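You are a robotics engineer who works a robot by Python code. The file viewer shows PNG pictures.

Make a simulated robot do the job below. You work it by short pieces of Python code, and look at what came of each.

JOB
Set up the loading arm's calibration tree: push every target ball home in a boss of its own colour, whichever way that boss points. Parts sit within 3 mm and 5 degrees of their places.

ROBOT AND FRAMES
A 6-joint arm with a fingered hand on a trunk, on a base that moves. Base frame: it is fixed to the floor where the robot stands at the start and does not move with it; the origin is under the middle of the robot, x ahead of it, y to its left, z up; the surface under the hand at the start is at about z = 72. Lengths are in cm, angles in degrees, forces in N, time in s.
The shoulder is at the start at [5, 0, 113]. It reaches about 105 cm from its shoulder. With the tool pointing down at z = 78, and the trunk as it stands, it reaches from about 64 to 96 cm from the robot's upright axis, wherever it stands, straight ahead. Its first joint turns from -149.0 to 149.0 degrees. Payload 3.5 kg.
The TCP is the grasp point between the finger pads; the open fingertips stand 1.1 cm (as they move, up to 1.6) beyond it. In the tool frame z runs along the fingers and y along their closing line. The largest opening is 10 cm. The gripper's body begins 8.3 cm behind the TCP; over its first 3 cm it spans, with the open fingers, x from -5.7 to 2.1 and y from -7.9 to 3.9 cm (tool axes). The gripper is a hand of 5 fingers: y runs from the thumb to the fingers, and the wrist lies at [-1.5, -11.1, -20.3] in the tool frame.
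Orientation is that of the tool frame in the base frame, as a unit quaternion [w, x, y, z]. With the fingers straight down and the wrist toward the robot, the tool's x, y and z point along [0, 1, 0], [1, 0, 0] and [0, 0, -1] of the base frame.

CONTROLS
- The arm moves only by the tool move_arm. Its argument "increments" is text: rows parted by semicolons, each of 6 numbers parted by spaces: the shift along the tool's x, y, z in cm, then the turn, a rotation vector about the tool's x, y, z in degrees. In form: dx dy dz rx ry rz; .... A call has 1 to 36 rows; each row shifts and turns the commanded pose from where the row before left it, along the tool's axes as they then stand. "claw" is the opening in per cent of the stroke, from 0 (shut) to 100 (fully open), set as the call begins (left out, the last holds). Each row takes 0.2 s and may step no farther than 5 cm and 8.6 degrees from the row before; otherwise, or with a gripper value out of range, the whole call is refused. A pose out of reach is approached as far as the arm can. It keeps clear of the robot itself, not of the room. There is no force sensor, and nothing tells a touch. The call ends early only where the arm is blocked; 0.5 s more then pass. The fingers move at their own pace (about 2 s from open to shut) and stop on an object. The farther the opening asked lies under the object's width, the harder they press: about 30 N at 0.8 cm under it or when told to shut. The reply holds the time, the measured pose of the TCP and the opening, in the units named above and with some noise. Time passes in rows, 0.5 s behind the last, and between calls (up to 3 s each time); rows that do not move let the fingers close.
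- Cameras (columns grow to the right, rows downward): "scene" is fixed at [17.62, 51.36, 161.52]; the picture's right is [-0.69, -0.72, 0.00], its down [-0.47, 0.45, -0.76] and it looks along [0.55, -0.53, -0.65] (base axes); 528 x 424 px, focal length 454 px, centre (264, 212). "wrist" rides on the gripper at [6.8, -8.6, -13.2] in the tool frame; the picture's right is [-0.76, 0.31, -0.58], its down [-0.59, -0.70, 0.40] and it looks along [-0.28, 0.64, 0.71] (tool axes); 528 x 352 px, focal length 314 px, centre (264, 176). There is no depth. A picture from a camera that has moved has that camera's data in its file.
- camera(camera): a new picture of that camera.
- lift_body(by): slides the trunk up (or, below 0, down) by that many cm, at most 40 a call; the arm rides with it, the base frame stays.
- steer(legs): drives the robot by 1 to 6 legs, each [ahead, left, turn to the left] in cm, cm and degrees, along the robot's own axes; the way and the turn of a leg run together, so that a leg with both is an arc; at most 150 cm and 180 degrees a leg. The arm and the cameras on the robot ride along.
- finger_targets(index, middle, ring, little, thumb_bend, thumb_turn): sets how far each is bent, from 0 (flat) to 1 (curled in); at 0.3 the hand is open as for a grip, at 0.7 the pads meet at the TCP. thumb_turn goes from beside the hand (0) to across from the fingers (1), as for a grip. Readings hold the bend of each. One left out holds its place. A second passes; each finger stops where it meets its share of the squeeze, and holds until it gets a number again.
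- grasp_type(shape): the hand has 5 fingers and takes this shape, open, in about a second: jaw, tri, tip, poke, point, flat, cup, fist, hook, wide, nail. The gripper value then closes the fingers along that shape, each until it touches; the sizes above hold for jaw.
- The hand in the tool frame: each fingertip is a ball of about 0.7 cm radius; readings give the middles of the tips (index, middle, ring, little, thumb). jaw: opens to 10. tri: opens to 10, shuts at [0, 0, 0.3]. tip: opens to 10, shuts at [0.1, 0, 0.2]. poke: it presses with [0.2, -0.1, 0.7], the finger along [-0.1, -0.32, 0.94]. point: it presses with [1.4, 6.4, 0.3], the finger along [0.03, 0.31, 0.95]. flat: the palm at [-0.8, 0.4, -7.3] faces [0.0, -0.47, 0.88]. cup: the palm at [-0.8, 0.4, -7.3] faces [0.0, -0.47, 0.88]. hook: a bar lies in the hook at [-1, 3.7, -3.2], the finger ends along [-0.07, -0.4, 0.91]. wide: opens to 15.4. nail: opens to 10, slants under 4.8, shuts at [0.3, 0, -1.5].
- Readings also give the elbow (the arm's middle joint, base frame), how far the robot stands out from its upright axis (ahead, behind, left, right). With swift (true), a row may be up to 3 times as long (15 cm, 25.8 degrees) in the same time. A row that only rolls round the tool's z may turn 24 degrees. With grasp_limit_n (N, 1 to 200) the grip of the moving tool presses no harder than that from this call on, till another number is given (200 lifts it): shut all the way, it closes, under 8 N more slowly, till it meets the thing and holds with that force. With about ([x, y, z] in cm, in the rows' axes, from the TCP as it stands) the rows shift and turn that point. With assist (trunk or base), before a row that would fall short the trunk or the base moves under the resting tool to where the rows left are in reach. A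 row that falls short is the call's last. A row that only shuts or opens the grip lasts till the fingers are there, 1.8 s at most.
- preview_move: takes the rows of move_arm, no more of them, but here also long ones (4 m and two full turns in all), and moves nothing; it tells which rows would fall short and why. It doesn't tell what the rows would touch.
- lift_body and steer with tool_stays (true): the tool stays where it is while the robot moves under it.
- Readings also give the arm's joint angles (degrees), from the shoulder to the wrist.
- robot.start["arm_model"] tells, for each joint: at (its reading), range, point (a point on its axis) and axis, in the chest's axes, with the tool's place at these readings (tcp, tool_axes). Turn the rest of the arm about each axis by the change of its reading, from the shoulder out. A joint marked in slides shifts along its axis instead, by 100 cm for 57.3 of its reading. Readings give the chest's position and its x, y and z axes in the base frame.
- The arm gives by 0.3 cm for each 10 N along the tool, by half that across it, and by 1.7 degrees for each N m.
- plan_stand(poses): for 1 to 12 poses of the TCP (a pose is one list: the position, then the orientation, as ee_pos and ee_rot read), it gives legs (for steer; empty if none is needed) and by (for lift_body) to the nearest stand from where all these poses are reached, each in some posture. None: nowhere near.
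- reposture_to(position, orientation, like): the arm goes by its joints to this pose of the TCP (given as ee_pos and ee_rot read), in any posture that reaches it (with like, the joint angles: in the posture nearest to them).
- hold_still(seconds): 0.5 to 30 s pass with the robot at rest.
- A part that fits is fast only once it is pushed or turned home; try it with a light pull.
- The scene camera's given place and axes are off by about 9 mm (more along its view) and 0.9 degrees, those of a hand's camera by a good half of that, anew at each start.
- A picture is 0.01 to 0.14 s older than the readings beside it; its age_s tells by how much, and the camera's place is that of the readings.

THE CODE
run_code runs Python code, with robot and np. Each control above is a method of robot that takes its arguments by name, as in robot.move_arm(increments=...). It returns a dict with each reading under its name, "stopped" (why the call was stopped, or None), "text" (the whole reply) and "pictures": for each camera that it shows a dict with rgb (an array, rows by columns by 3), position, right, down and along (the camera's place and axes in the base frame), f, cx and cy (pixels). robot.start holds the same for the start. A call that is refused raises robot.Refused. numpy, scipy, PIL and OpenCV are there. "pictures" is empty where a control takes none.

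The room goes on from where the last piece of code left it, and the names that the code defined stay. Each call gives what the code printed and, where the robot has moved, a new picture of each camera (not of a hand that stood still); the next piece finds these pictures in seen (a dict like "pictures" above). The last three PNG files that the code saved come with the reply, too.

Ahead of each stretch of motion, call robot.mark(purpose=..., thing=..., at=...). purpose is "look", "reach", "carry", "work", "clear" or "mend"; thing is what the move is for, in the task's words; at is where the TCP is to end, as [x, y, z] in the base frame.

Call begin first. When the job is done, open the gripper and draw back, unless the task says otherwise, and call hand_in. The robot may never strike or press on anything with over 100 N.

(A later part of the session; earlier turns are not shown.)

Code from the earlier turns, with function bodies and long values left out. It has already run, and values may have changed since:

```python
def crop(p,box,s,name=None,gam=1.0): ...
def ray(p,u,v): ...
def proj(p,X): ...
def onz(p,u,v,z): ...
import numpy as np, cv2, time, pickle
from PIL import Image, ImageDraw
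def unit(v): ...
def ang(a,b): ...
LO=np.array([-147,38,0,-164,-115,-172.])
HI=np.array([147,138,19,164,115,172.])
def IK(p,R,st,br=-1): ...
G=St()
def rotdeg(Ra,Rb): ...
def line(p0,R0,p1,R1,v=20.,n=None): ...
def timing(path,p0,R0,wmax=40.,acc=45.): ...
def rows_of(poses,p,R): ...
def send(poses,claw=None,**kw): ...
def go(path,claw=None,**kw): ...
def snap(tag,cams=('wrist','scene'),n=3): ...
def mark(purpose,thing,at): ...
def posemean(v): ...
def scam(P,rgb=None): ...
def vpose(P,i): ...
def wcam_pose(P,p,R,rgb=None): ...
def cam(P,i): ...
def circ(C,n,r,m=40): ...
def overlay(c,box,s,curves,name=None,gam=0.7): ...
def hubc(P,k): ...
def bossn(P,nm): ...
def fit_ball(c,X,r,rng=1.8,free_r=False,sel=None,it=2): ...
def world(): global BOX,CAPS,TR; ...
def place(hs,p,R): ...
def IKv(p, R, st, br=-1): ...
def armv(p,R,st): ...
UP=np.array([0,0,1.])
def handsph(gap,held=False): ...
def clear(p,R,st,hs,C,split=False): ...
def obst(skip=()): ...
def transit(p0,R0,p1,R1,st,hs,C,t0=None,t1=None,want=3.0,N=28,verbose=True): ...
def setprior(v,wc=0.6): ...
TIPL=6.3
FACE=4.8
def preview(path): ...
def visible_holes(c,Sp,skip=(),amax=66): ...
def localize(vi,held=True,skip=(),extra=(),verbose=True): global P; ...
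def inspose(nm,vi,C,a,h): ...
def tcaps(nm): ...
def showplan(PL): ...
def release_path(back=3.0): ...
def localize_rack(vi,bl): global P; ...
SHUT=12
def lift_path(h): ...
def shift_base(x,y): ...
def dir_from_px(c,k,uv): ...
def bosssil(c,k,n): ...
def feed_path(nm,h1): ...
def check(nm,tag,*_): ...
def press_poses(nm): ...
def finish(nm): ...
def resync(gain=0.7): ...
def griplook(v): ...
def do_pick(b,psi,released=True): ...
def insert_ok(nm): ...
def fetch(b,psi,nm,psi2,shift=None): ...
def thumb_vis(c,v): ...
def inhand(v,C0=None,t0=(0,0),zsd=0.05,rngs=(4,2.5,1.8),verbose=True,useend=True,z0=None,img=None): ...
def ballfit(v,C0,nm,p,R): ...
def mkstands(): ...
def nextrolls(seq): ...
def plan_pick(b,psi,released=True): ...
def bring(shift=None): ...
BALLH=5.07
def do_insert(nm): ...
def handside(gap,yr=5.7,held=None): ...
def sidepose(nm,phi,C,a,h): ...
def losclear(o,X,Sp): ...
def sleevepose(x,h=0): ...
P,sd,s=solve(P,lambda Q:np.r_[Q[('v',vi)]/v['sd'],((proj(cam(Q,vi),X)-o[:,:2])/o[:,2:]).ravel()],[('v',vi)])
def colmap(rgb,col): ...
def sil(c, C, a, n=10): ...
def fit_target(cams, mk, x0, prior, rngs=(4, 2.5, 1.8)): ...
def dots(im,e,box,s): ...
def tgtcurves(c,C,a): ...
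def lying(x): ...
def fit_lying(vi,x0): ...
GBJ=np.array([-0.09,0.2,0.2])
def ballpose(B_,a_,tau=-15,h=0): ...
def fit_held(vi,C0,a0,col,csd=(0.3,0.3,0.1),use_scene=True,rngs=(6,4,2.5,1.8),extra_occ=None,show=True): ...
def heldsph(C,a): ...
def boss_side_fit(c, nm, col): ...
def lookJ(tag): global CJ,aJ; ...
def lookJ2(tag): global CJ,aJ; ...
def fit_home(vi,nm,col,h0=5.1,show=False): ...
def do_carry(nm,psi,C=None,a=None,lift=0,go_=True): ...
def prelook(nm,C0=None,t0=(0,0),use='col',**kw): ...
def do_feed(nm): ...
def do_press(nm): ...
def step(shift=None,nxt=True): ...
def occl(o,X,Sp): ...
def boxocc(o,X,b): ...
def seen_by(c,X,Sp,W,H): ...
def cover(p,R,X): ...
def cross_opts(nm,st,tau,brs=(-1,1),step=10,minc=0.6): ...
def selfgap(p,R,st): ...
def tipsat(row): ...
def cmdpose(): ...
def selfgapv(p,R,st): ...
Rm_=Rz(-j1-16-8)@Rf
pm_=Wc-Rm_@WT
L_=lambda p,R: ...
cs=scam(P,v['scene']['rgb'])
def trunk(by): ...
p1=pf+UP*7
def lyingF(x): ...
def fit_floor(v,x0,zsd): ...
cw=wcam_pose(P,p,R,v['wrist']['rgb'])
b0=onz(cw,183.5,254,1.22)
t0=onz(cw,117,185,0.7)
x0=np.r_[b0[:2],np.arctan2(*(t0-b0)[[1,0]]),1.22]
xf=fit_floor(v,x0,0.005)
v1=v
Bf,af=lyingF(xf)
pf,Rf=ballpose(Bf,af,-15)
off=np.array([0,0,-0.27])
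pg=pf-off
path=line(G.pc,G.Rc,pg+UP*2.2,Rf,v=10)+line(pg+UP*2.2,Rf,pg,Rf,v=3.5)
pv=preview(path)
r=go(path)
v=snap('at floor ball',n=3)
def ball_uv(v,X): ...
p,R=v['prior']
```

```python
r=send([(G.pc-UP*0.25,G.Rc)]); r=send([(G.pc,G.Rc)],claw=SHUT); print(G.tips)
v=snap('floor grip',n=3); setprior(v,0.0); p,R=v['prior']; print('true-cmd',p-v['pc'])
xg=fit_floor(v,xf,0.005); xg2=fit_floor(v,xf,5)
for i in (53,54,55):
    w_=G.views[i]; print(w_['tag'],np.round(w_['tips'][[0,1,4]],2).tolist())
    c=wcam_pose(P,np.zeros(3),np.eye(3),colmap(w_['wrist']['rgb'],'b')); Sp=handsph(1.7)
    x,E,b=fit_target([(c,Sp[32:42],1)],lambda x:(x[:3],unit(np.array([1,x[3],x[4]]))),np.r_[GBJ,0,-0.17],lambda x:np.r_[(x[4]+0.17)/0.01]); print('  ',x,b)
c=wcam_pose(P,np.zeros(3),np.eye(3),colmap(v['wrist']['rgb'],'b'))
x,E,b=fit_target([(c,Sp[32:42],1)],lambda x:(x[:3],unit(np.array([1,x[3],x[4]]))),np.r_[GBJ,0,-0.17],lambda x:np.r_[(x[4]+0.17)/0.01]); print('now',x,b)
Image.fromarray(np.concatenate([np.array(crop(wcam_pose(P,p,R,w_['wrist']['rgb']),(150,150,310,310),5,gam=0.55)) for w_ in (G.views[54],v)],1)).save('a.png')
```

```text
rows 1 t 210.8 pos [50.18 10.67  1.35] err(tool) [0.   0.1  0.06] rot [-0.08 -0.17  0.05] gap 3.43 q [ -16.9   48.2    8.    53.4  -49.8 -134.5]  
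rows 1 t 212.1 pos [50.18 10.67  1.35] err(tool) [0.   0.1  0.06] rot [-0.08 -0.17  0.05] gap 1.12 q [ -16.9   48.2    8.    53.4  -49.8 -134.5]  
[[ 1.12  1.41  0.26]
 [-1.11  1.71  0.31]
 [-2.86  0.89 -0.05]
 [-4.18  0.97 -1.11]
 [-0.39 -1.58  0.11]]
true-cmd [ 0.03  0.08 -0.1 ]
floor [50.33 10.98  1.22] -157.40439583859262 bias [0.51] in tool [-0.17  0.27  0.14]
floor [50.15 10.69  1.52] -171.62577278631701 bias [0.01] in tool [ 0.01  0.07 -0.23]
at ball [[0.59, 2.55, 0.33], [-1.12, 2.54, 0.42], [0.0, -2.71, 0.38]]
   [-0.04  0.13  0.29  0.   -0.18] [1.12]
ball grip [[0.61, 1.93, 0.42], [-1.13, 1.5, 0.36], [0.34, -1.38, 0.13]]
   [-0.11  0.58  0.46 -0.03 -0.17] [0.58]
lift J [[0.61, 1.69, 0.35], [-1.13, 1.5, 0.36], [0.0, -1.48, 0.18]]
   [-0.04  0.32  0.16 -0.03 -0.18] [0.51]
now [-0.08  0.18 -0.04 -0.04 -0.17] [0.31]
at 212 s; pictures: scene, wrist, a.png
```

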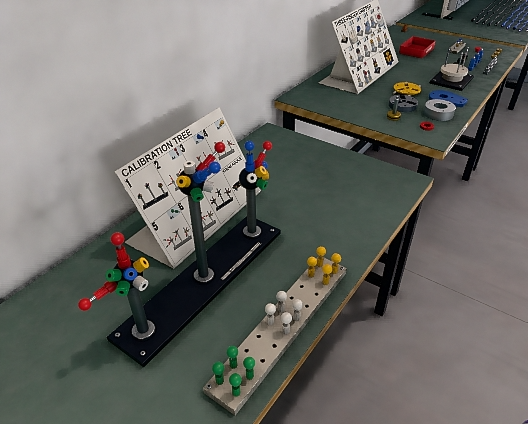

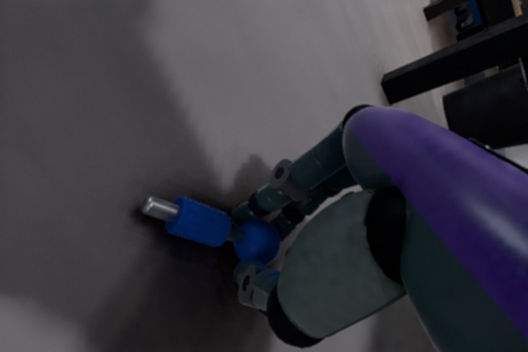

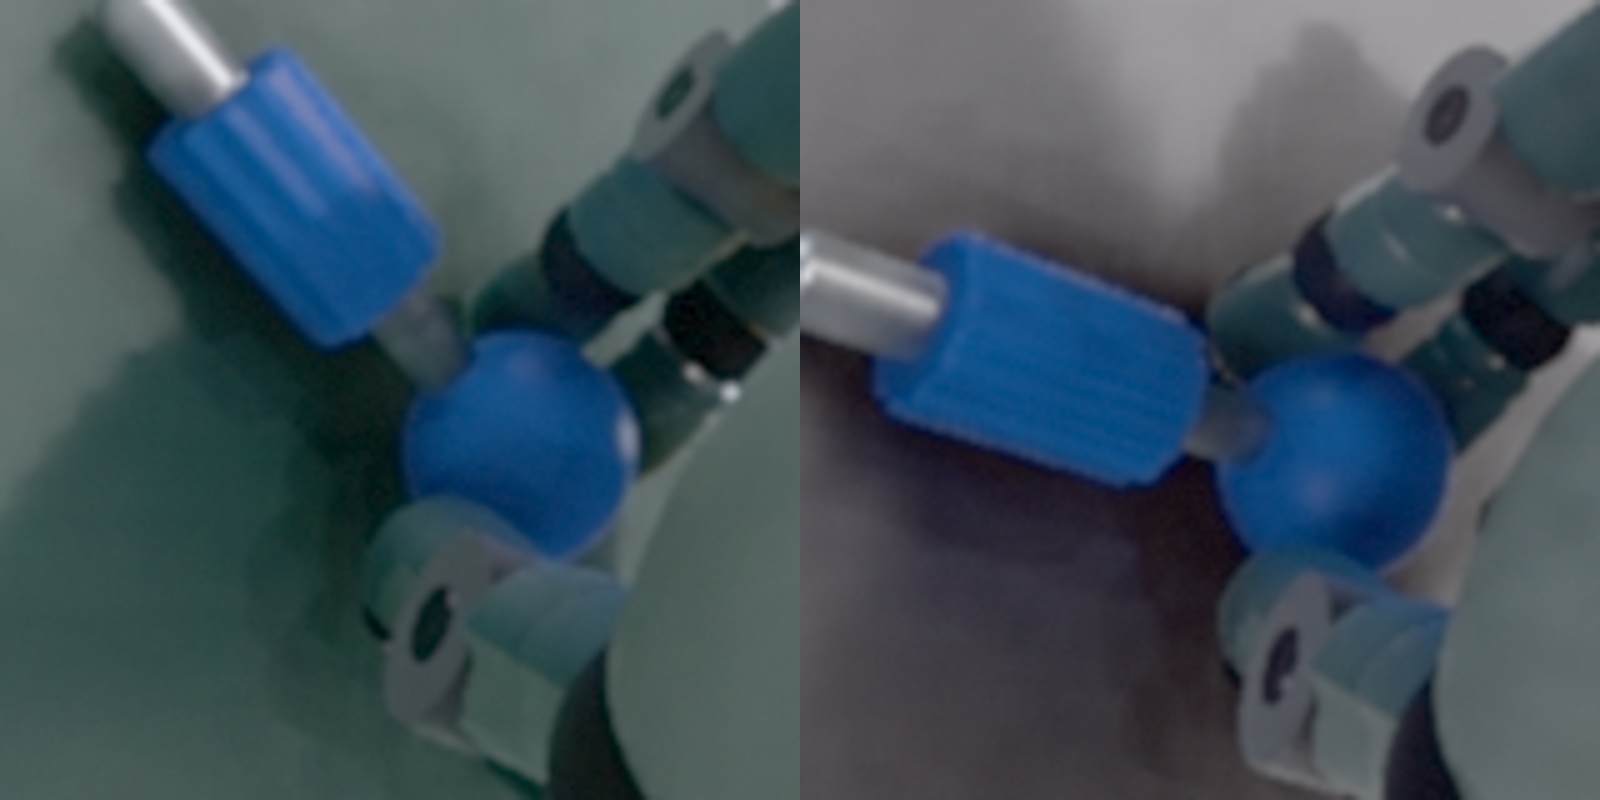

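```python
def fit_cross(v,C0,a0,show=True,col='b'):
    c=wcam_pose(P,np.zeros(3),np.eye(3),colmap(v['wrist']['rgb'],col)); hs=handsph(1.7); hs[32:38,1]+=v['tips'][4][1]+1.72; hs[32:38,0]+=v['tips'][4][0]
    e1=unit(np.cross(a0,[0,0,1.])); e2=np.cross(a0,e1); mk=lambda x:(x[:3],unit(a0+e1*x[3]+e2*x[4]))
    x,E,b=fit_target([(c,hs[32:42],1)],mk,np.r_[C0,0,0],lambda x:np.r_[(x[:3]-C0)/np.array([.3,.3,.1])*2,x[3:]/0.3],rngs=(8,5,2.5,1.8))
    C,a=mk(x); print('C',C,'a',a.round(3),'tip',C+a*TIPL,'bias',b,'n',len(E[0]))
    if show:
        c=wcam_pose(P,np.zeros(3),np.eye(3),v['wrist']['rgb']); box=(130,150,300,300); dots(overlay(c,box,5,tgtcurves(c,C,a),gam=0.5),E[0],box,5).save('a.png')
    return C,a
Cx,ax=fit_cross(v,np.array([-0.15,0.2,0.15]),unit(np.array([0.85,-0.48,-0.15])))
def cross_opts(nm,st,C,a,brs=(-1,),step=10,minc=0.6):
    hs=handsph(2.0,True)[:-9]; ho=handsph(3.8); out=[]
    for phi in range(-180,180,step):
        PR=[sidepose(nm,phi,C,a,h) for h in(3,0.5,-1.8)]; p=np.array([x[0] for x in PR]); R=np.array([x[1] for x in PR])
        cl=clear(p,R,st,hs,obst()).min(); po=p[2]+bossn(P,nm)*0.5; co=clear(np.array([po,po-R[2][:,2]*3]),R[:2],st,ho,obst()).min()
        for br in brs:
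            q=IKv(p,R,st,br); m=np.minimum(q-LO,HI-q).min()
            if m>0.5 and cl>minc:
                Sp=np.r_[place(hs,p[1],R[1]),armv(p[1],R[1],st)]; F=hubc(P,nm[0])+bossn(P,nm)*FACE
                los=[round(float(losclear(cs['position'],F+bossn(P,nm)*s,Sp)),1) for s in(0.3,2,4)]
                cw=wcam_pose(P,p[1],R[1],v['wrist']['rgb']); nh=visible_holes(cw,Sp[:42],skip=[])
                out.append((phi,br,round(float(cl),1),round(float(co),1),los,q[2].round(0).tolist(),round(float(selfgap(p[2],R[2],st)),1),nh))
    return out
for x in cross_opts('L.b',G.stand0,Cx,ax): print(x)
print('nominal'); 
for x in cross_opts('L.b',G.stand0,GBJ,unit(np.array([.986,0,-.168]))): print(x)
```

```text
C [-0.13  0.3   0.11] a [ 0.92 -0.34 -0.17] tip [ 5.7  -1.85 -0.95] bias [1.09] n 63
(-120, -1, 1.1, 1.1, [0.7, 0.6, 0.4], [-16.0, 77.0, 16.0, 96.0, -88.0, 131.0], 8.7, ['L.y'])
(-110, -1, 2.4, 2.8, [0.6, 0.4, 0.3], [-17.0, 75.0, 15.0, 105.0, -84.0, 124.0], 9.0, ['L.y'])
(-100, -1, 2.4, 2.9, [0.4, 0.3, 0.2], [-18.0, 72.0, 15.0, 114.0, -80.0, 116.0], 9.2, [])
(-90, -1, 2.4, 1.5, [0.3, 0.2, 0.1], [-20.0, 70.0, 14.0, 125.0, -78.0, 108.0], 9.3, [])
(-80, -1, 2.4, 1.1, [0.1, 0.0, -0.0], [-22.0, 68.0, 14.0, 136.0, -77.0, 99.0], 9.3, ['L.w'])
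nominal
(-140, -1, 2.5, 2.1, [0.8, 0.8, 0.7], [-16.0, 79.0, 14.0, 89.0, -77.0, 116.0], 9.3, ['L.y'])
(-130, -1, 2.5, 3.3, [0.7, 0.7, 0.7], [-17.0, 76.0, 13.0, 99.0, -72.0, 110.0], 9.4, ['L.y'])
(-120, -1, 2.5, 3.3, [0.5, 0.6, 0.6], [-19.0, 73.0, 13.0, 111.0, -67.0, 102.0], 9.5, ['L.y'])
(-110, -1, 2.5, 2.3, [0.4, 0.4, 0.5], [-21.0, 71.0, 12.0, 124.0, -64.0, 92.0], 9.5, ['L.y', 'L.w'])
(-100, -1, 2.5, 2.3, [0.2, 0.3, 0.4], [-24.0, 68.0, 12.0, 137.0, -63.0, 82.0], 9.3, ['L.w'])
at 212 s; pictures: a.png
```

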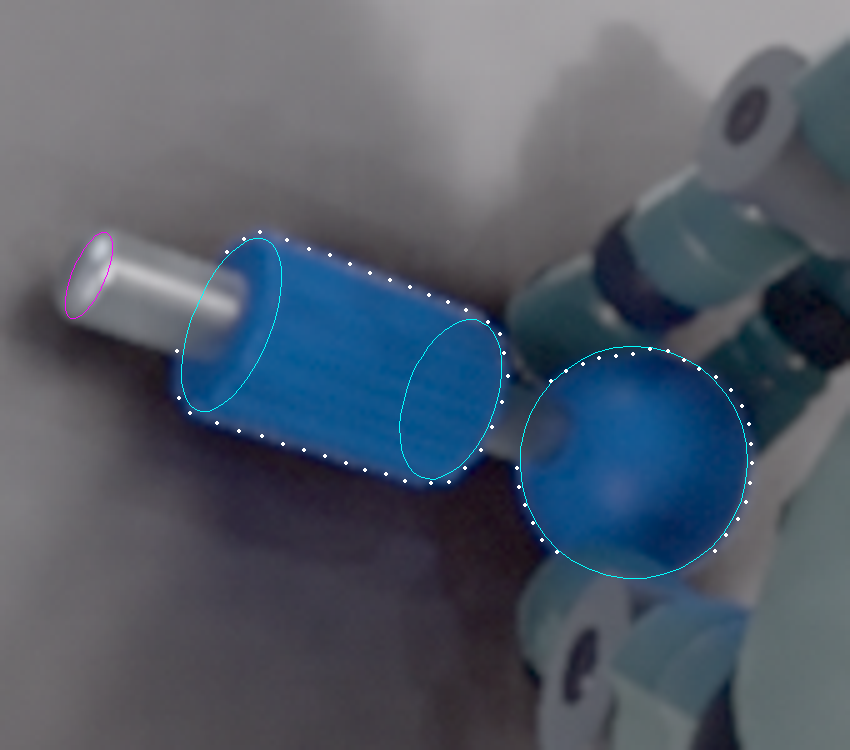

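```python
G.held='B70'
r=go(line(G.pc,G.Rc,G.pc+UP*3,G.Rc,v=5)); print(G.tips[[0,1,4]])
v=snap('floor lift',n=3); setprior(v,0.0); Cx,ax=fit_cross(v,Cx,ax)
```

```text
rows 4 t 213.5 pos [50.26 10.46  4.5 ] err(tool) [-0.04 -0.13 -0.08] rot [-0.08 -0.17  0.05] gap 1.65 q [ -16.8   50.4    6.9   51.9  -51.1 -132.3]  
[[ 0.66  1.44  0.34]
 [-1.1   1.49  0.31]
 [ 0.1  -1.75  0.33]]
C [-0.17  0.11  0.12] a [ 0.94 -0.33 -0.09] tip [ 5.76 -1.94 -0.46] bias [0.07] n 26
at 213 s; pictures: scene, wrist, a.png
```

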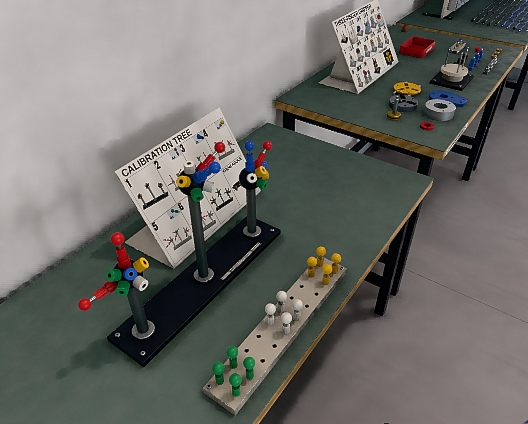

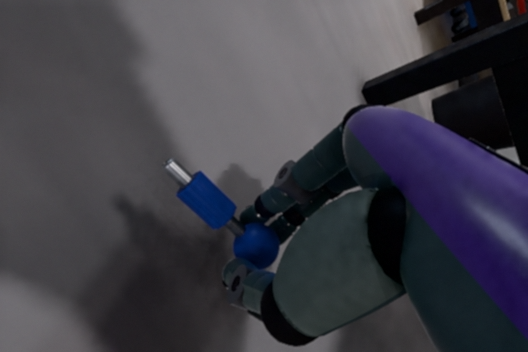

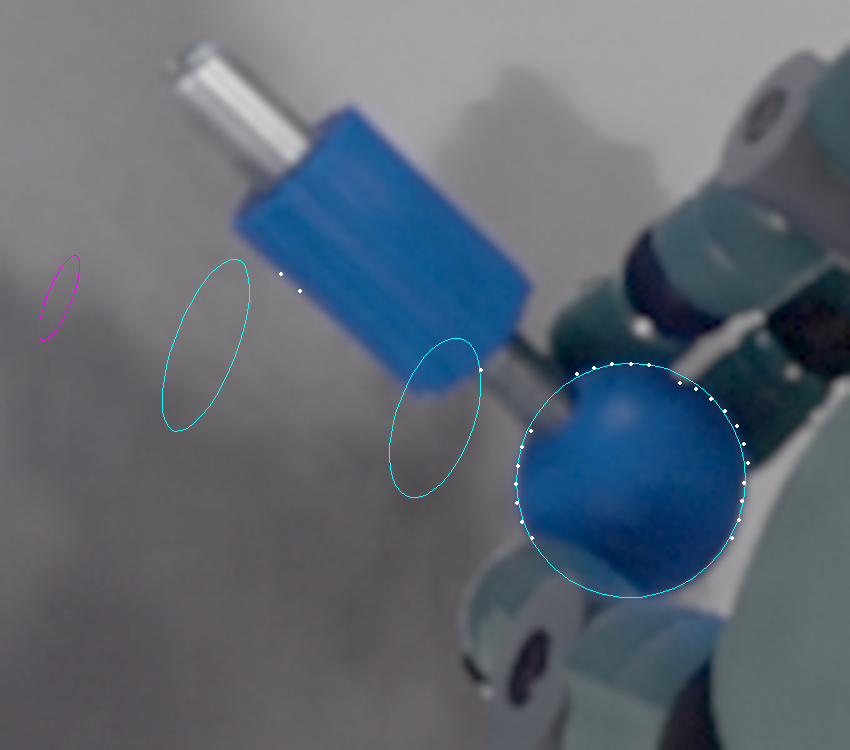

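```python
Cx,ax=fit_cross(v,GBJ,unit(np.array([0.985,0.03,-0.17])),show=False)
hs=heldsph(Cx,ax); pl=pm_-UP*50
cl=[clear((pm_-UP*dz)[None],Rm_[None],G.stand0-[0,0,dz,0],hs,obst()).min() for dz in np.arange(0,51,2.5)]; print('rise clearance %.1f'%min(cl))
path=transit(G.pc,G.Rc,pl,Rm_,G.stand,hs,obst(),UP,None,want=3); path=[(a,b,16.) for a,b,_ in path]
pv=preview(path); print(pv); assert 'short' not in pv[1]
mark('carry','blue target ball to the blue boss of the left hub',sidepose('L.b',-115,Cx,ax,1.5)[0])
r=go(path); assert not r['stopped']
v=snap('gap low',n=1); C2,a2=fit_cross(v,Cx,ax,show=False); print(G.tips[[0,1,4]].tolist())
assert np.linalg.norm(C2-Cx)<0.35 and G.tips[4][1]<-1.45
r=trunk(25); assert not r['stopped']; r=trunk(25)
v=snap('gap high',n=3); setprior(v,0.); Cx,ax=fit_cross(v,C2,a2); print(posemean(v)[0],G.pc)
```

```text
C [-0.21  0.14  0.19] a [ 0.99  0.05 -0.16] tip [ 6.    0.43 -0.83] bias [0.4] n 58
rise clearance 6.3
transit len 25 (direct 25) rot 24 (direct 24) clear [ 2.9  4.2  5.4  6.6  7.8  8.9 10.1 11.2 12.3 13.5 14.6 15.7 16.1 15.6] min 2.9 margin [108.   12.1   1.7 112.1  55.3  39.6] bend max -51
(10, 'every row is in reach')
rows 10 t 216.0 pos [35.49 23.91 19.77] err(tool) [-0.01 -0.05 -0.13] rot [-0.04  0.15  0.32] gap 1.67 q [ -39.1   62.3    1.    45.5  -59.9 -121.8]  
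C [-0.28  0.19  0.15] a [ 0.99 -0.01 -0.14] tip [ 5.96  0.14 -0.74] bias [0.35] n 59
[[0.7, 1.4, 0.42], [-1.1, 1.49, 0.31], [0.02, -1.72, 0.25]]
lift 25 None t 219.5 chest [  1.01 -14.28  88.1   -0.3 ] pos [35.47 23.87 44.51] q [ -38.9   61.9    1.1   45.7  -59.7 -122.3]
lift 25 None t 223.1 chest [  1.07 -14.19 112.78  -0.3 ] pos [35.49 23.97 69.56] q [ -39.    62.2    0.9   45.6  -59.9 -122. ]
C [-0.37  0.11  0.1 ] a [ 0.99  0.01 -0.13] tip [ 5.87  0.2  -0.72] bias [0.17] n 60
[35.44 23.95 69.51] [35.48 23.96 69.64]
at 223 s; pictures: scene, wrist, a.png
```

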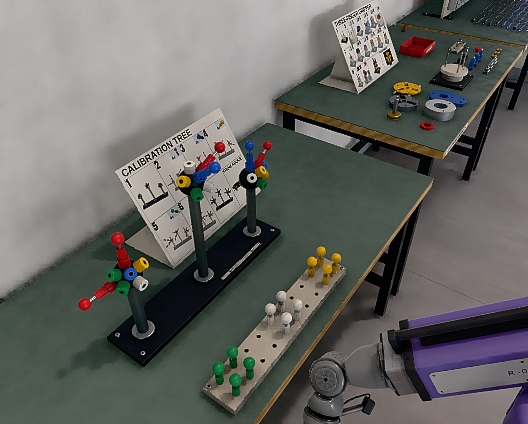

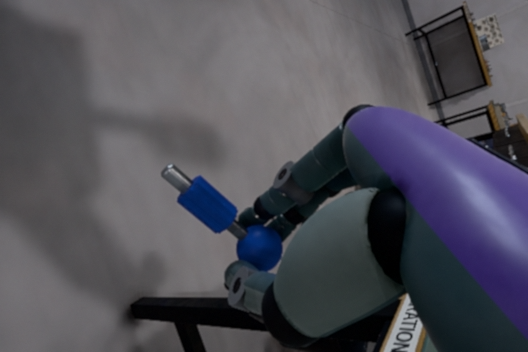

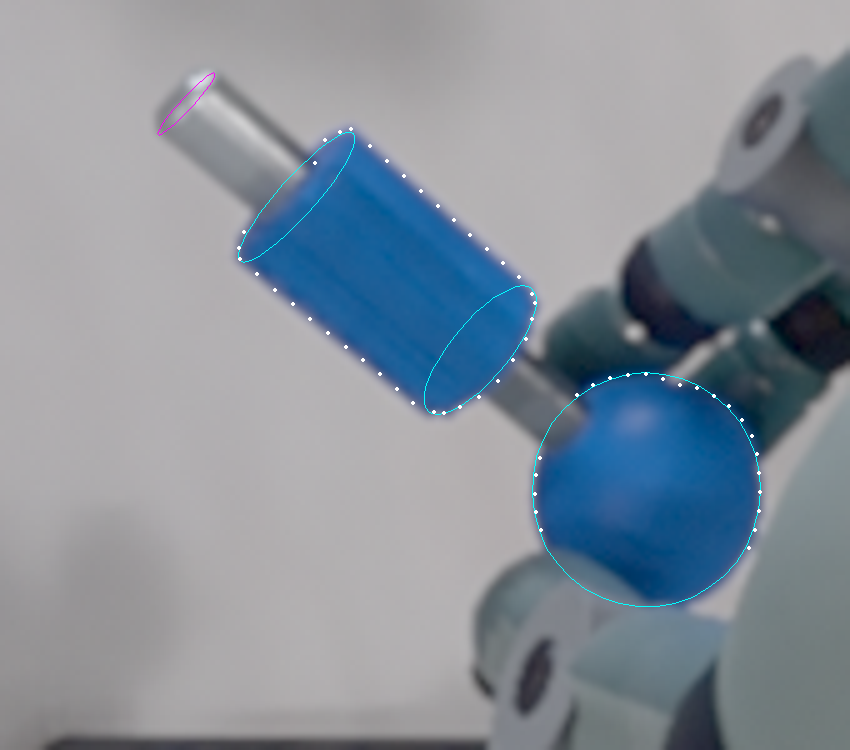

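```python
del BOX[-1]   # floor
nm='L.b'; n=bossn(P,nm); hs=heldsph(Cx,ax)
for x in cross_opts('L.b',G.stand,Cx,ax,step=5): print(x)
p1,R1=sidepose(nm,-112,Cx,ax,1.6); pm2=p1+n*1.2
print('direct rot',rotdeg(G.Rc,R1))
path=transit(G.pc,G.Rc,pm2,R1,G.stand,hs,obst(),None,n,want=4)+line(pm2,R1,p1,R1,v=3)
print(preview(path))
Q=np.array([IK(a,b,G.stand) for a,b,_ in path[::12]]); print(Q.round(0)); print(np.array([a for a,b,_ in path[::12]]).round(0))
```

```text
(-145, -1, 1.7, 1.7, [0.9, 0.8, 0.6], [-16.0, 80.0, 14.0, 84.0, -78.0, 120.0], 9.2, ['L.y'])
(-140, -1, 2.3, 2.7, [0.8, 0.8, 0.5], [-17.0, 79.0, 14.0, 89.0, -74.0, 117.0], 9.3, ['L.y'])
(-135, -1, 2.3, 3.1, [0.8, 0.7, 0.5], [-17.0, 77.0, 13.0, 94.0, -71.0, 114.0], 9.4, ['L.y'])
(-130, -1, 2.3, 3.1, [0.7, 0.7, 0.5], [-18.0, 76.0, 13.0, 99.0, -69.0, 110.0], 9.5, ['L.y'])
(-125, -1, 2.3, 3.1, [0.6, 0.6, 0.4], [-18.0, 75.0, 12.0, 105.0, -66.0, 106.0], 9.5, ['L.y'])
(-120, -1, 2.3, 3.1, [0.6, 0.6, 0.4], [-19.0, 73.0, 12.0, 111.0, -64.0, 102.0], 9.5, ['L.y'])
(-115, -1, 2.3, 3.1, [0.5, 0.5, 0.3], [-21.0, 72.0, 12.0, 118.0, -62.0, 97.0], 9.5, ['L.y', 'L.w'])
(-110, -1, 2.3, 2.7, [0.4, 0.5, 0.3], [-22.0, 71.0, 12.0, 125.0, -61.0, 92.0], 9.5, ['L.y', 'L.w'])
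(-105, -1, 2.3, 2.5, [0.3, 0.4, 0.2], [-23.0, 70.0, 12.0, 132.0, -61.0, 87.0], 9.4, ['L.y', 'L.w'])
(-100, -1, 2.3, 2.4, [0.3, 0.3, 0.2], [-24.0, 69.0, 12.0, 139.0, -60.0, 82.0], 9.4, ['L.w'])
(-95, -1, 1.7, 0.3, [0.2, 0.3, 0.1], [-26.0, 68.0, 12.0, 146.0, -61.0, 77.0], 9.2, ['L.w'])
direct rot 121.96118225000782
transit len 54 (direct 50) rot 253 (direct 122) clear [10.6  8.6  6.7  6.   4.9  4.2  4.2  4.8  5.   5.2  6.   7.4  4.9  2.6] min 2.0 margin [108.   24.    1.7  41.9  34.3  49.6] bend max -59
(37, 'long')
[[ -39.   62.    1.   46.  -60. -121.]
 [ -37.   63.    2.   52.  -62. -105.]
 [ -34.   65.    3.   57.  -67.  -88.]
 [ -31.   67.    5.   63.  -73.  -72.]
 [ -29.   68.    6.   70.  -77.  -54.]
 [ -27.   69.    7.   76.  -80.  -37.]
 [ -26.   69.    8.   84.  -81.  -19.]
 [ -25.   69.    8.   91.  -81.   -1.]
 [ -24.   69.    9.   98.  -80.   16.]
 [ -23.   70.    9.  105.  -77.   34.]
 [ -23.   70.    9.  111.  -73.   53.]
 [ -23.   72.    9.  116.  -67.   72.]
 [ -23.   73.    9.  120.  -62.   88.]
 [ -23.   73.   10.  122.  -59.   95.]]
[[ 36.  24.  70.]
 [ 36.  26.  71.]
 [ 38.  27.  74.]
 [ 40.  28.  78.]
 [ 42.  29.  81.]
 [ 45.  30.  85.]
 [ 48.  31.  89.]
 [ 51.  31.  92.]
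 [ 54.  31.  95.]
 [ 58.  31.  98.]
 [ 62.  31. 100.]
 [ 67.  30. 102.]
 [ 70.  30. 103.]
 [ 73.  29. 102.]]
at 223 s; pictures: none, as the robot has not moved
```

```python
poses=timing(path,G.pc,G.Rc,wmax=42); rows=rows_of(poses,G.pc,G.Rc)[0]; print(len(rows),robot.preview_move(increments='; '.join(rows[:36]))['text'].split('\n')[0])
mark('carry','blue target ball to the blue boss of the left hub',p1)
r=send(poses); print(r['stopped'],G.tips[[0,1,4]].tolist())
def lookX(tag,nm,C0,a0,loaded=False,csd=(0.3,0.3,0.1),extra=()):
    v=snap(tag); setprior(v,0.0); v['sd']=np.array([.1,.1,.1,.12,.12,.12]); vi=len(G.views)-1
    if loaded: v['loaded']=True
    p,R=localize(vi,held=False,extra=extra); C,a=fit_held(vi,C0,a0,nm[2],rngs=(6,4,2.5,1.8),csd=csd)
    n=bossn(P,nm); F=hubc(P,nm[0])+n*FACE; e=p+R@(C+a*TIPL)-F
    print('tip over face %.2f'%(e@n),'lateral (tool)',R.T@(e-n*(e@n)),'axis off %.1f'%ang(R@a,-n),'ball over face %.2f'%((p+R@C-F)@n))
    return vi,C,a
vi,Cx,ax=lookX('pre L.b','L.b',Cx,ax); G.vpre=vi; G.nm='L.b'
```

```text
35 every row is in reach
rows 35 t 231.3 pos [ 74.05  28.73 101.4 ] err(tool) [ 0.   -0.22  0.04] rot [-0.03  0.05 -0.14] gap 1.37 q [-22.3  72.8  10.2 121.9 -59.9  94.9]  
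None [[0.71, 1.23, 0.31], [-1.09, 1.45, 0.35], [-0.01, -1.65, 0.34]]
   L.y res [-0.05 -0.05] rms 8.0 con 211 ang 54 
   L.w res [0.21 0.21] rms 18.0 con 214 ang 58 
   true-cmd (tool) [-0.03 -0.22  0.03] [ 0.04  0.   -0.3 ] holes 2
held C [-0.54  0.02 -0.01] a [0.984, 0.084, -0.158] tip [ 5.66  0.55 -1.01] bias [-0.12  0.04] n [51, 16]
tip over face 1.80 lateral (tool) [-0.04  0.11 -0.29] axis off 4.1 ball over face 8.09
at 231 s; pictures: scene, wrist, a.png
```

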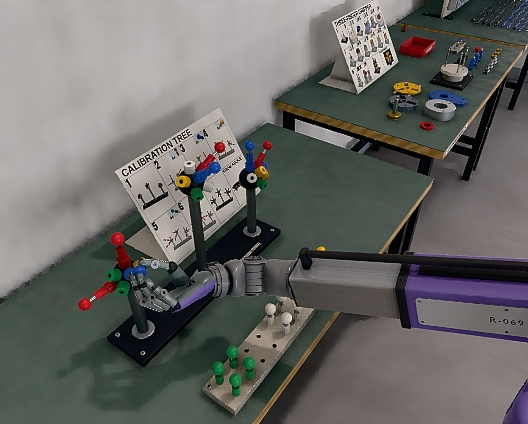

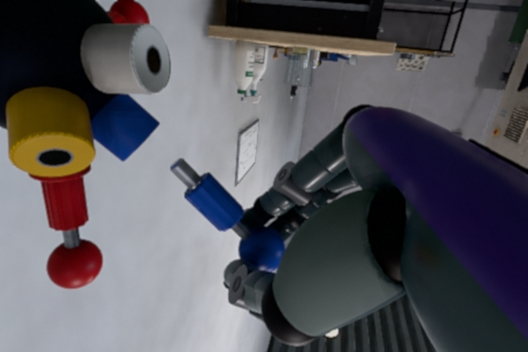

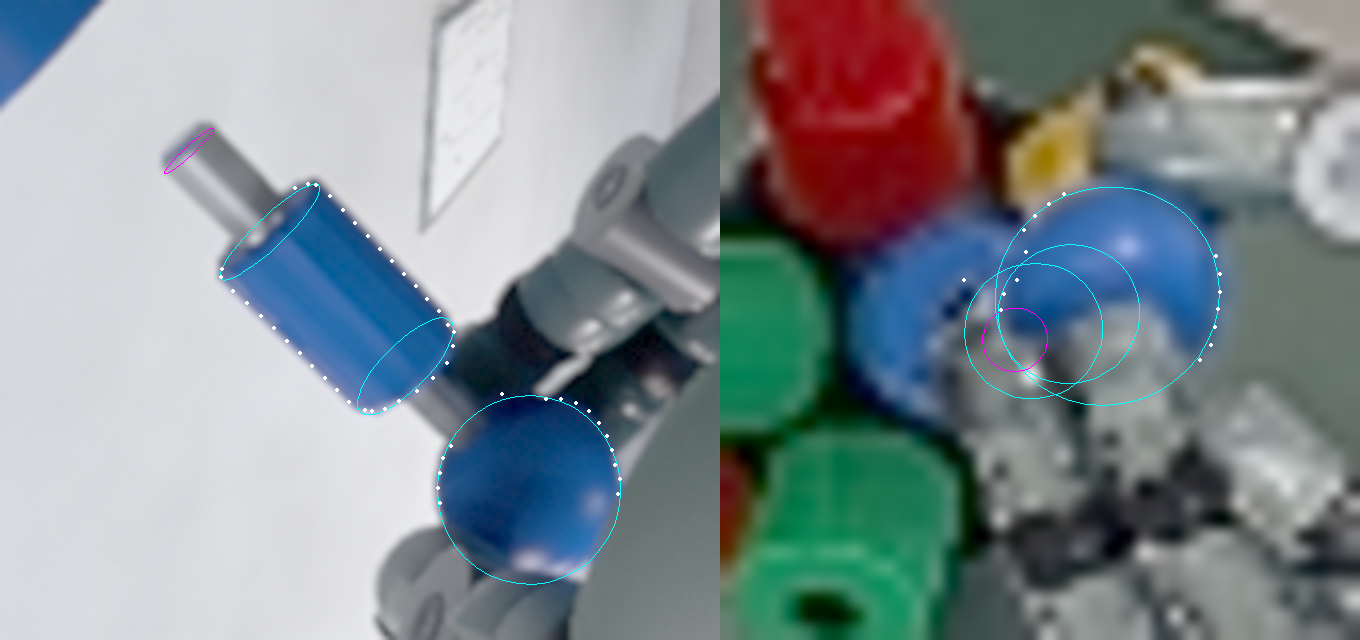

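```python
camp=wcam_pose(P,np.zeros(3),np.eye(3),v['wrist']['rgb'])['position']
def wfit(v,C0,a0,mode,fixC=None,ret=False):
    img=v['wrist']['rgb'] if mode=='rgb' else colmap(v['wrist']['rgb'],'b')
    c=wcam_pose(P,np.zeros(3),np.eye(3),img); hs=handsph(1.7); hs[32:38,1]+=v['tips'][4][1]+1.72; hs[32:38,0]+=v['tips'][4][0]
    e1=unit(np.cross(a0,[0,0,1.])); e2=np.cross(a0,e1); mk=lambda x:(x[:3],unit(a0+e1*x[3]+e2*x[4]))
    d=unit(C0-camp)
    x,E,b=fit_target([(c,hs[32:42],1)],mk,np.r_[C0,0,0],lambda x:np.r_[(x[:3]-C0)@d/(0.01 if fixC else 3),x[3:]/1],rngs=(3,2,1.5))
    C,a=mk(x); dt=unit(C0+a0*TIPL-camp); out=((C-C0)@d,(C+a*TIPL-C0-a0*TIPL)@dt,b[0],len(E[0]))
    return (C,a,E[0]) if ret else np.round(out,2)
truth={}
for i,C0,a0 in [(57,[-0.06,0.23,0.24],[0.986,0.002,-0.168]),(58,[-0.06,0.24,0.26],[0.987,0.001,-0.161]),(60,[-0.2,0.2,0.29],[0.989,0.011,-0.15])]:
    for mode in('rgb','col'): print(i,mode,wfit(G.views[i],np.array(C0),unit(np.array(a0)),mode),wfit(G.views[i],np.array(C0),unit(np.array(a0)),mode,True))
v=G.views[G.vpre]
for mode in('rgb','col'): print('now',mode,wfit(v,Cx,ax,mode),wfit(v,Cx,ax,mode,True))
cs=scam(P,v['scene']['rgb']); p,R=vpose(P,G.vpre); u=proj(cs,p+R@Cx).astype(int); bx=(u[0]-20,u[1]-16,u[0]+14,u[1]+18); F=hubc(P,'L')+n*FACE
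Image.fromarray(np.concatenate([np.array(overlay(cs,bx,22,tgtcurves(cs,p+R@Cx,R@ax)+[(circ(F,n,1.2),'yellow'),(circ(F,n,0.4),'yellow')],gam=0.7)),np.array(crop(cs,bx,22,gam=0.7))],1)).save('a.png')
dw=R@unit(Cx+ax*TIPL-camp); print('wrist line of sight in the scene picture, px/cm',proj(cs,F+dw)-proj(cs,F))
ims=[]
for w_,C,a in((G.views[58],np.array([-0.06,0.24,0.26]),unit(np.array([0.987,0.001,-0.161]))),(v,Cx,ax)):
    c=wcam_pose(P,np.zeros(3),np.eye(3),w_['wrist']['rgb']); u=proj(c,C+a*4.3).astype(int); ims.append(np.array(crop(c,(u[0]-45,u[1]-45,u[0]+45,u[1]+45),9,gam=0.6)))
Image.fromarray(np.concatenate(ims,1)).save('b.png')
```

```text
57 rgb [-0.27 -0.4  -0.24 62.  ] [-0.    0.05  0.19 61.  ]
57 col [ 0.25  0.64  0.17 53.  ] [ 0.    0.2  -0.22 54.  ]
58 rgb [-0.25 -0.35 -0.21 62.  ] [-0.    0.05  0.17 62.  ]
58 col [ 0.22  0.46 -0.08 56.  ] [ 0.    0.12 -0.42 55.  ]
60 rgb [-0.26 -0.38 -0.23 63.  ] [-0.    0.02  0.18 63.  ]
60 col [ 0.15  0.32 -0.08 58.  ] [ 0.    0.04 -0.31 57.  ]
now rgb [-0.21 -0.49 -0.01 55.  ] [-0.   -0.29  0.24 54.  ]
now col [-0.04 -0.23 -0.3  51.  ] [-0.   -0.19 -0.25 51.  ]
wrist line of sight in the scene picture, px/cm [-5.12  0.33]
at 231 s; pictures: a.png, b.png
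```

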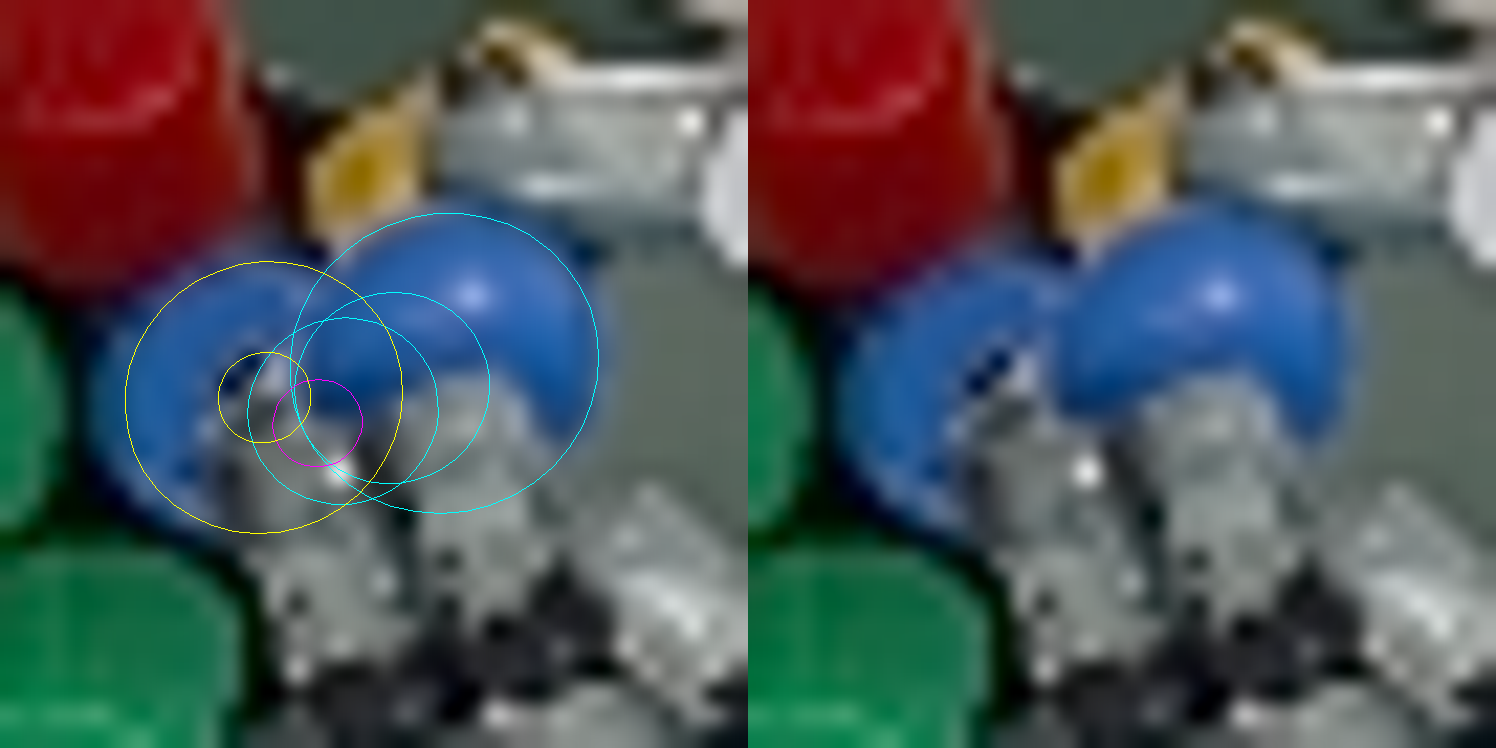

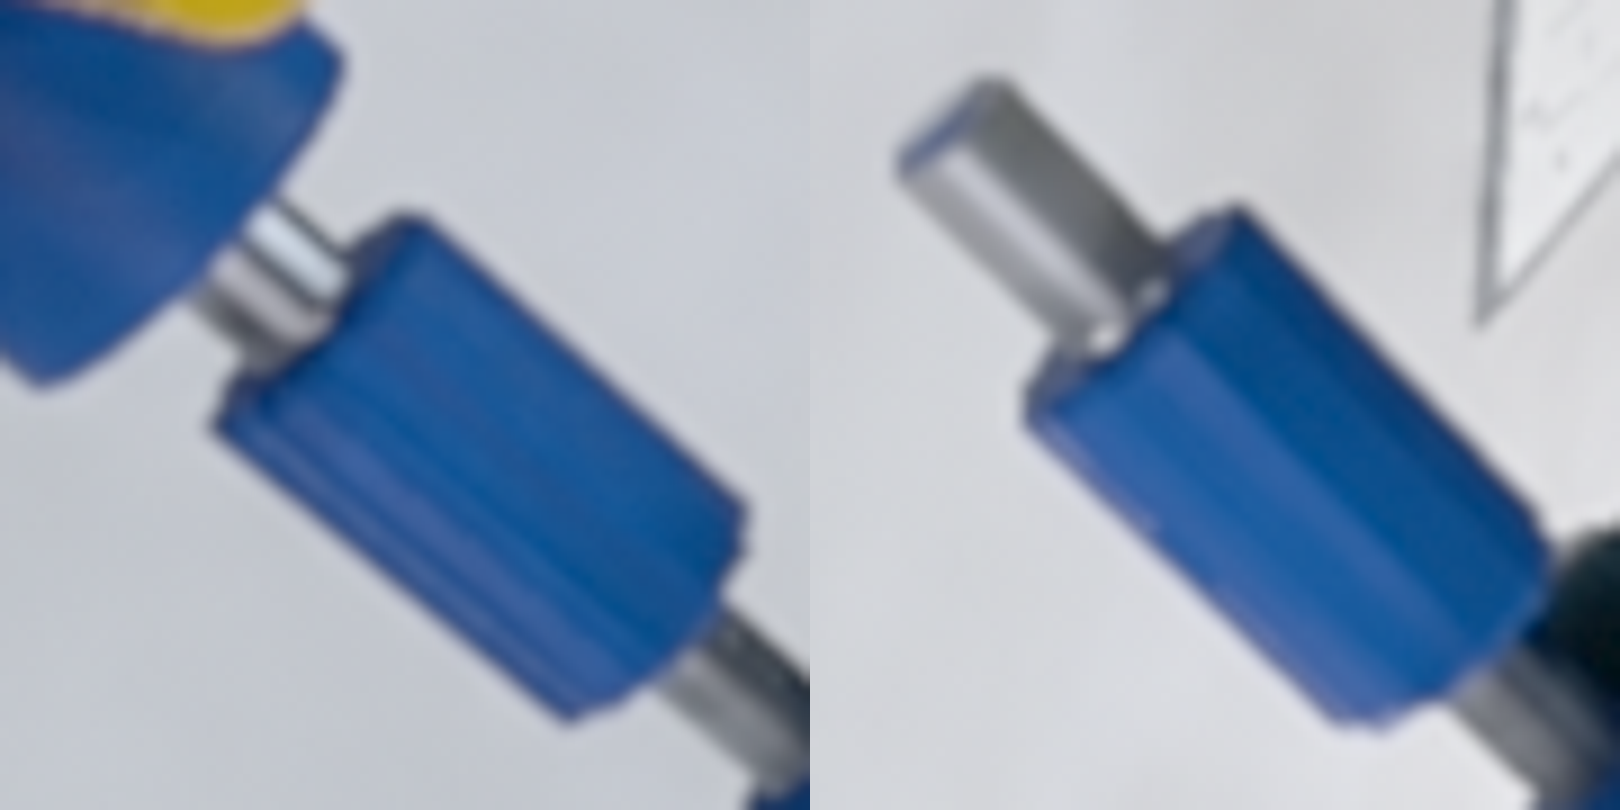

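```python
def refine(v,C,a):
    C2,a2,E=wfit(v,C,a,'rgb',True,True); dt=unit(C2+a2*TIPL-camp); a2=unit(a2*TIPL-dt*0.04); return C2,a2
Cx,ax=refine(v,Cx,ax); print(Cx,ax,Cx+ax*TIPL)
pa,Ra=inspose(nm,G.vpre,Cx,ax,1.3); pb,Rb=inspose(nm,G.vpre,Cx,ax,0.45); print(G.Rc.T@(pb-G.pc),rotdeg(Rb,G.Rc),IK(pb,Rb,G.stand).round(0))
mark('work','push the blue target ball home and try it',inspose(nm,G.vpre,Cx,ax,BALLH-TIPL)[0])
r=go(line(G.pc,G.Rc,pa,Ra,v=3)+line(pa,Ra,pb,Rb,v=2.5)); print(G.tips[[0,1,4]].tolist())
vi,C3,a3=lookX('pre2 L.b',nm,Cx,ax); v=G.views[vi]
for mode in('rgb','col'): print('now',mode,wfit(v,C3,a3,mode),wfit(v,C3,a3,mode,True))
C4,a4=refine(v,C3,a3); p,R=vpose(P,vi); e=p+R@(C4+a4*TIPL)-F; print(C4,a4,'tip',C4+a4*TIPL,'over %.2f'%(e@n),'lateral',R.T@(e-n*(e@n)),'axis off %.1f'%ang(R@a4,-n))
c=cam(P,vi); print(boss_side_fit(c,nm,'b')); h=hubc(P,'L'); overlay(c,(70,70,230,230),5,[(np.array([h+n*2,h+n*12]),'red')]+bosssil(c,'L',n)[:1]+tgtcurves(c,p+R@C4,R@a4),'b.png',gam=0.55)
```

```text
[-0.46  0.09 -0.01] [ 0.98  0.05 -0.2 ] [ 5.71  0.38 -1.27]
[ 1.25  0.24 -0.04] 4.4553586283229905 [-22.  72.  12. 122. -64.  91.]
rows 5 t 232.9 pos [ 74.97  28.84 100.34] err(tool) [ 0.1  -0.11 -0.11] rot [0.02 0.15 0.08] gap 1.46 q [-21.7  71.8  11.5 121.9 -63.5  90.9]  
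[[0.59, 1.24, 0.24], [-1.03, 1.51, 0.31], [0.05, -1.81, 0.26]]
   L.y res [-0.   -0.03] rms 8.1 con 217 ang 61 
   true-cmd (tool) [ 0.04 -0.18 -0.09] [0.01 0.22 0.08] holes 1
held C [-0.53  0.06 -0.05] a [0.984, 0.058, -0.171] tip [ 5.66  0.43 -1.12] bias [-0.1   0.11] n [51, 19]
tip over face 0.43 lateral (tool) [-0.    0.13  0.01] axis off 1.9 ball over face 6.73
now rgb [-0.22 -0.26  0.13 51.  ] [-0.    0.1   0.47 50.  ]
now col [-0.11 -0.25 -0.33 51.  ] [-0.   -0.1  -0.19 50.  ]
[-0.53  0.05 -0.04] [ 0.98  0.07 -0.17] tip [ 5.67  0.48 -1.09] over 0.43 lateral [0.   0.19 0.04] axis off 2.4
([np.float64(-0.012748457077981517), np.float64(0.03144189947207651)], array([ 0.56, -0.46,  0.69]))
at 233 s; pictures: scene, wrist, a.png, b.png
```

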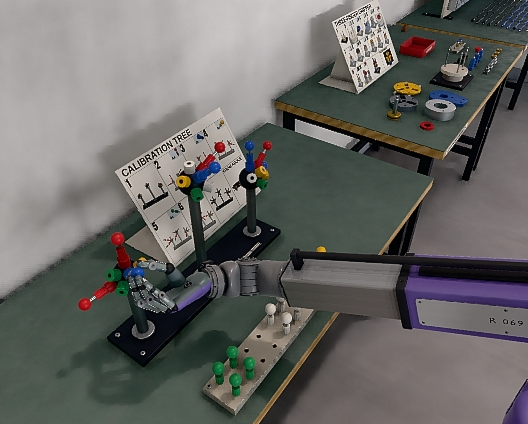

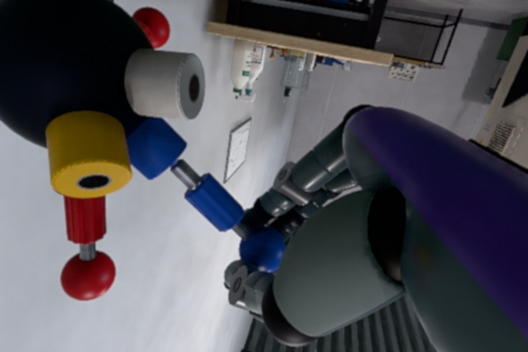

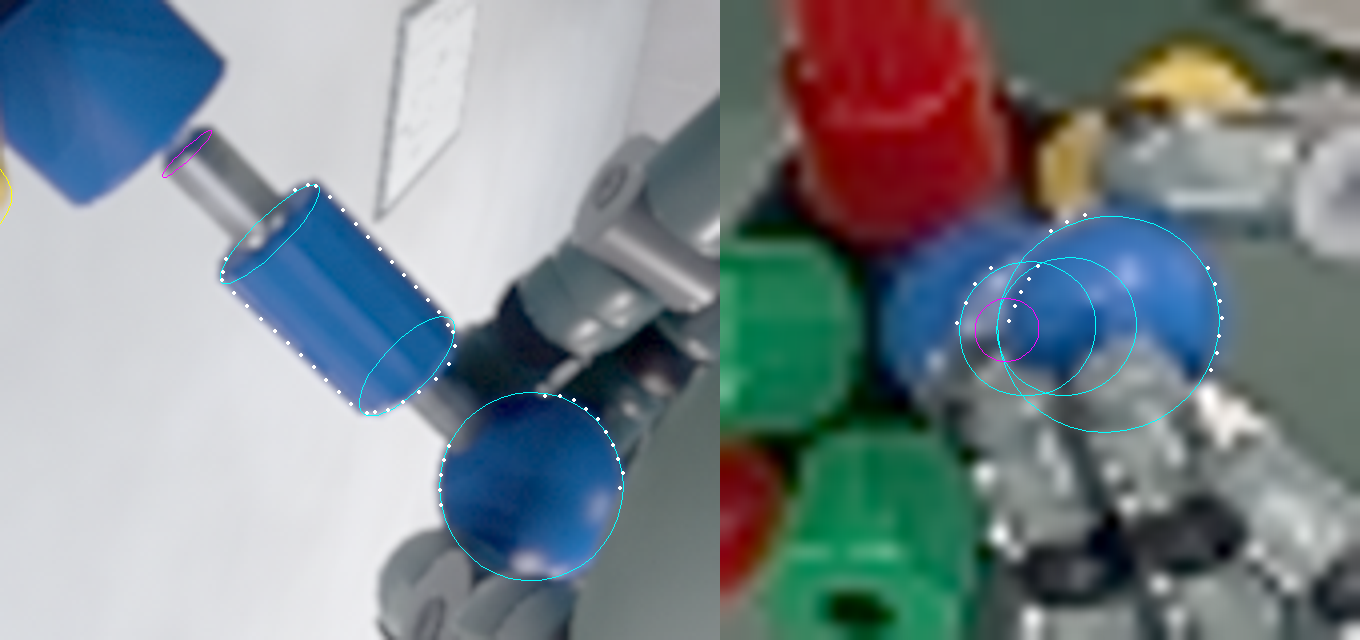

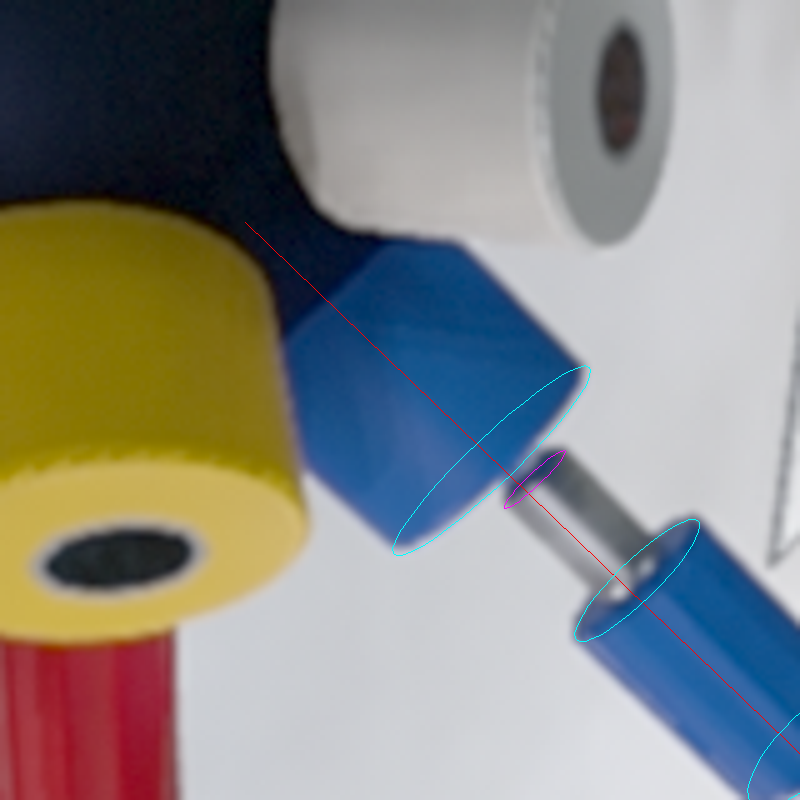

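```python
G.vpre=vi; dt=unit(C3+a3*TIPL-camp); Cx=C3.copy(); ax=unit(a3*TIPL-dt*0.10); G.ih=(Cx,ax)
pa,Ra=inspose(nm,G.vpre,Cx,ax,0.3); pb,Rb=inspose(nm,G.vpre,Cx,ax,-0.45); print(G.Rc.T@(pb-G.pc),rotdeg(Rb,G.Rc))
r=send([(pa,Ra),((pa+pb)/2,Ra),(pb,Rb)]); print(G.tips[[0,1,4]].tolist())
vi,C5,a5=lookX('feed L.b',nm,Cx,ax,loaded=True)
```

```text
[ 0.89  0.01 -0.03] 0.975580416162693
rows 3 t 234.0 pos [75.65 28.98 99.92] err(tool) [-0.    0.04  0.  ] rot [ 0.02 -0.01  0.01] gap 1.36 q [-21.5  71.7  11.8 121.8 -62.7  91. ]  
[[0.69, 1.11, 0.28], [-1.15, 1.54, 0.43], [0.05, -1.81, 0.26]]
   L.y res [ 0.01 -0.01] rms 8.9 con 221 ang 63 
   true-cmd (tool) [ 0.06 -0.17  0.  ] [0.07 0.07 0.07] holes 1
held C [-0.54  0.02 -0.08] a [0.98, 0.046, -0.195] tip [ 5.64  0.31 -1.3 ] bias [-0.25  0.14] n [53, 18]
tip over face -0.45 lateral (tool) [ 0.   -0.06  0.01] axis off 0.5 ball over face 5.85
at 234 s; pictures: scene, wrist, a.png
```

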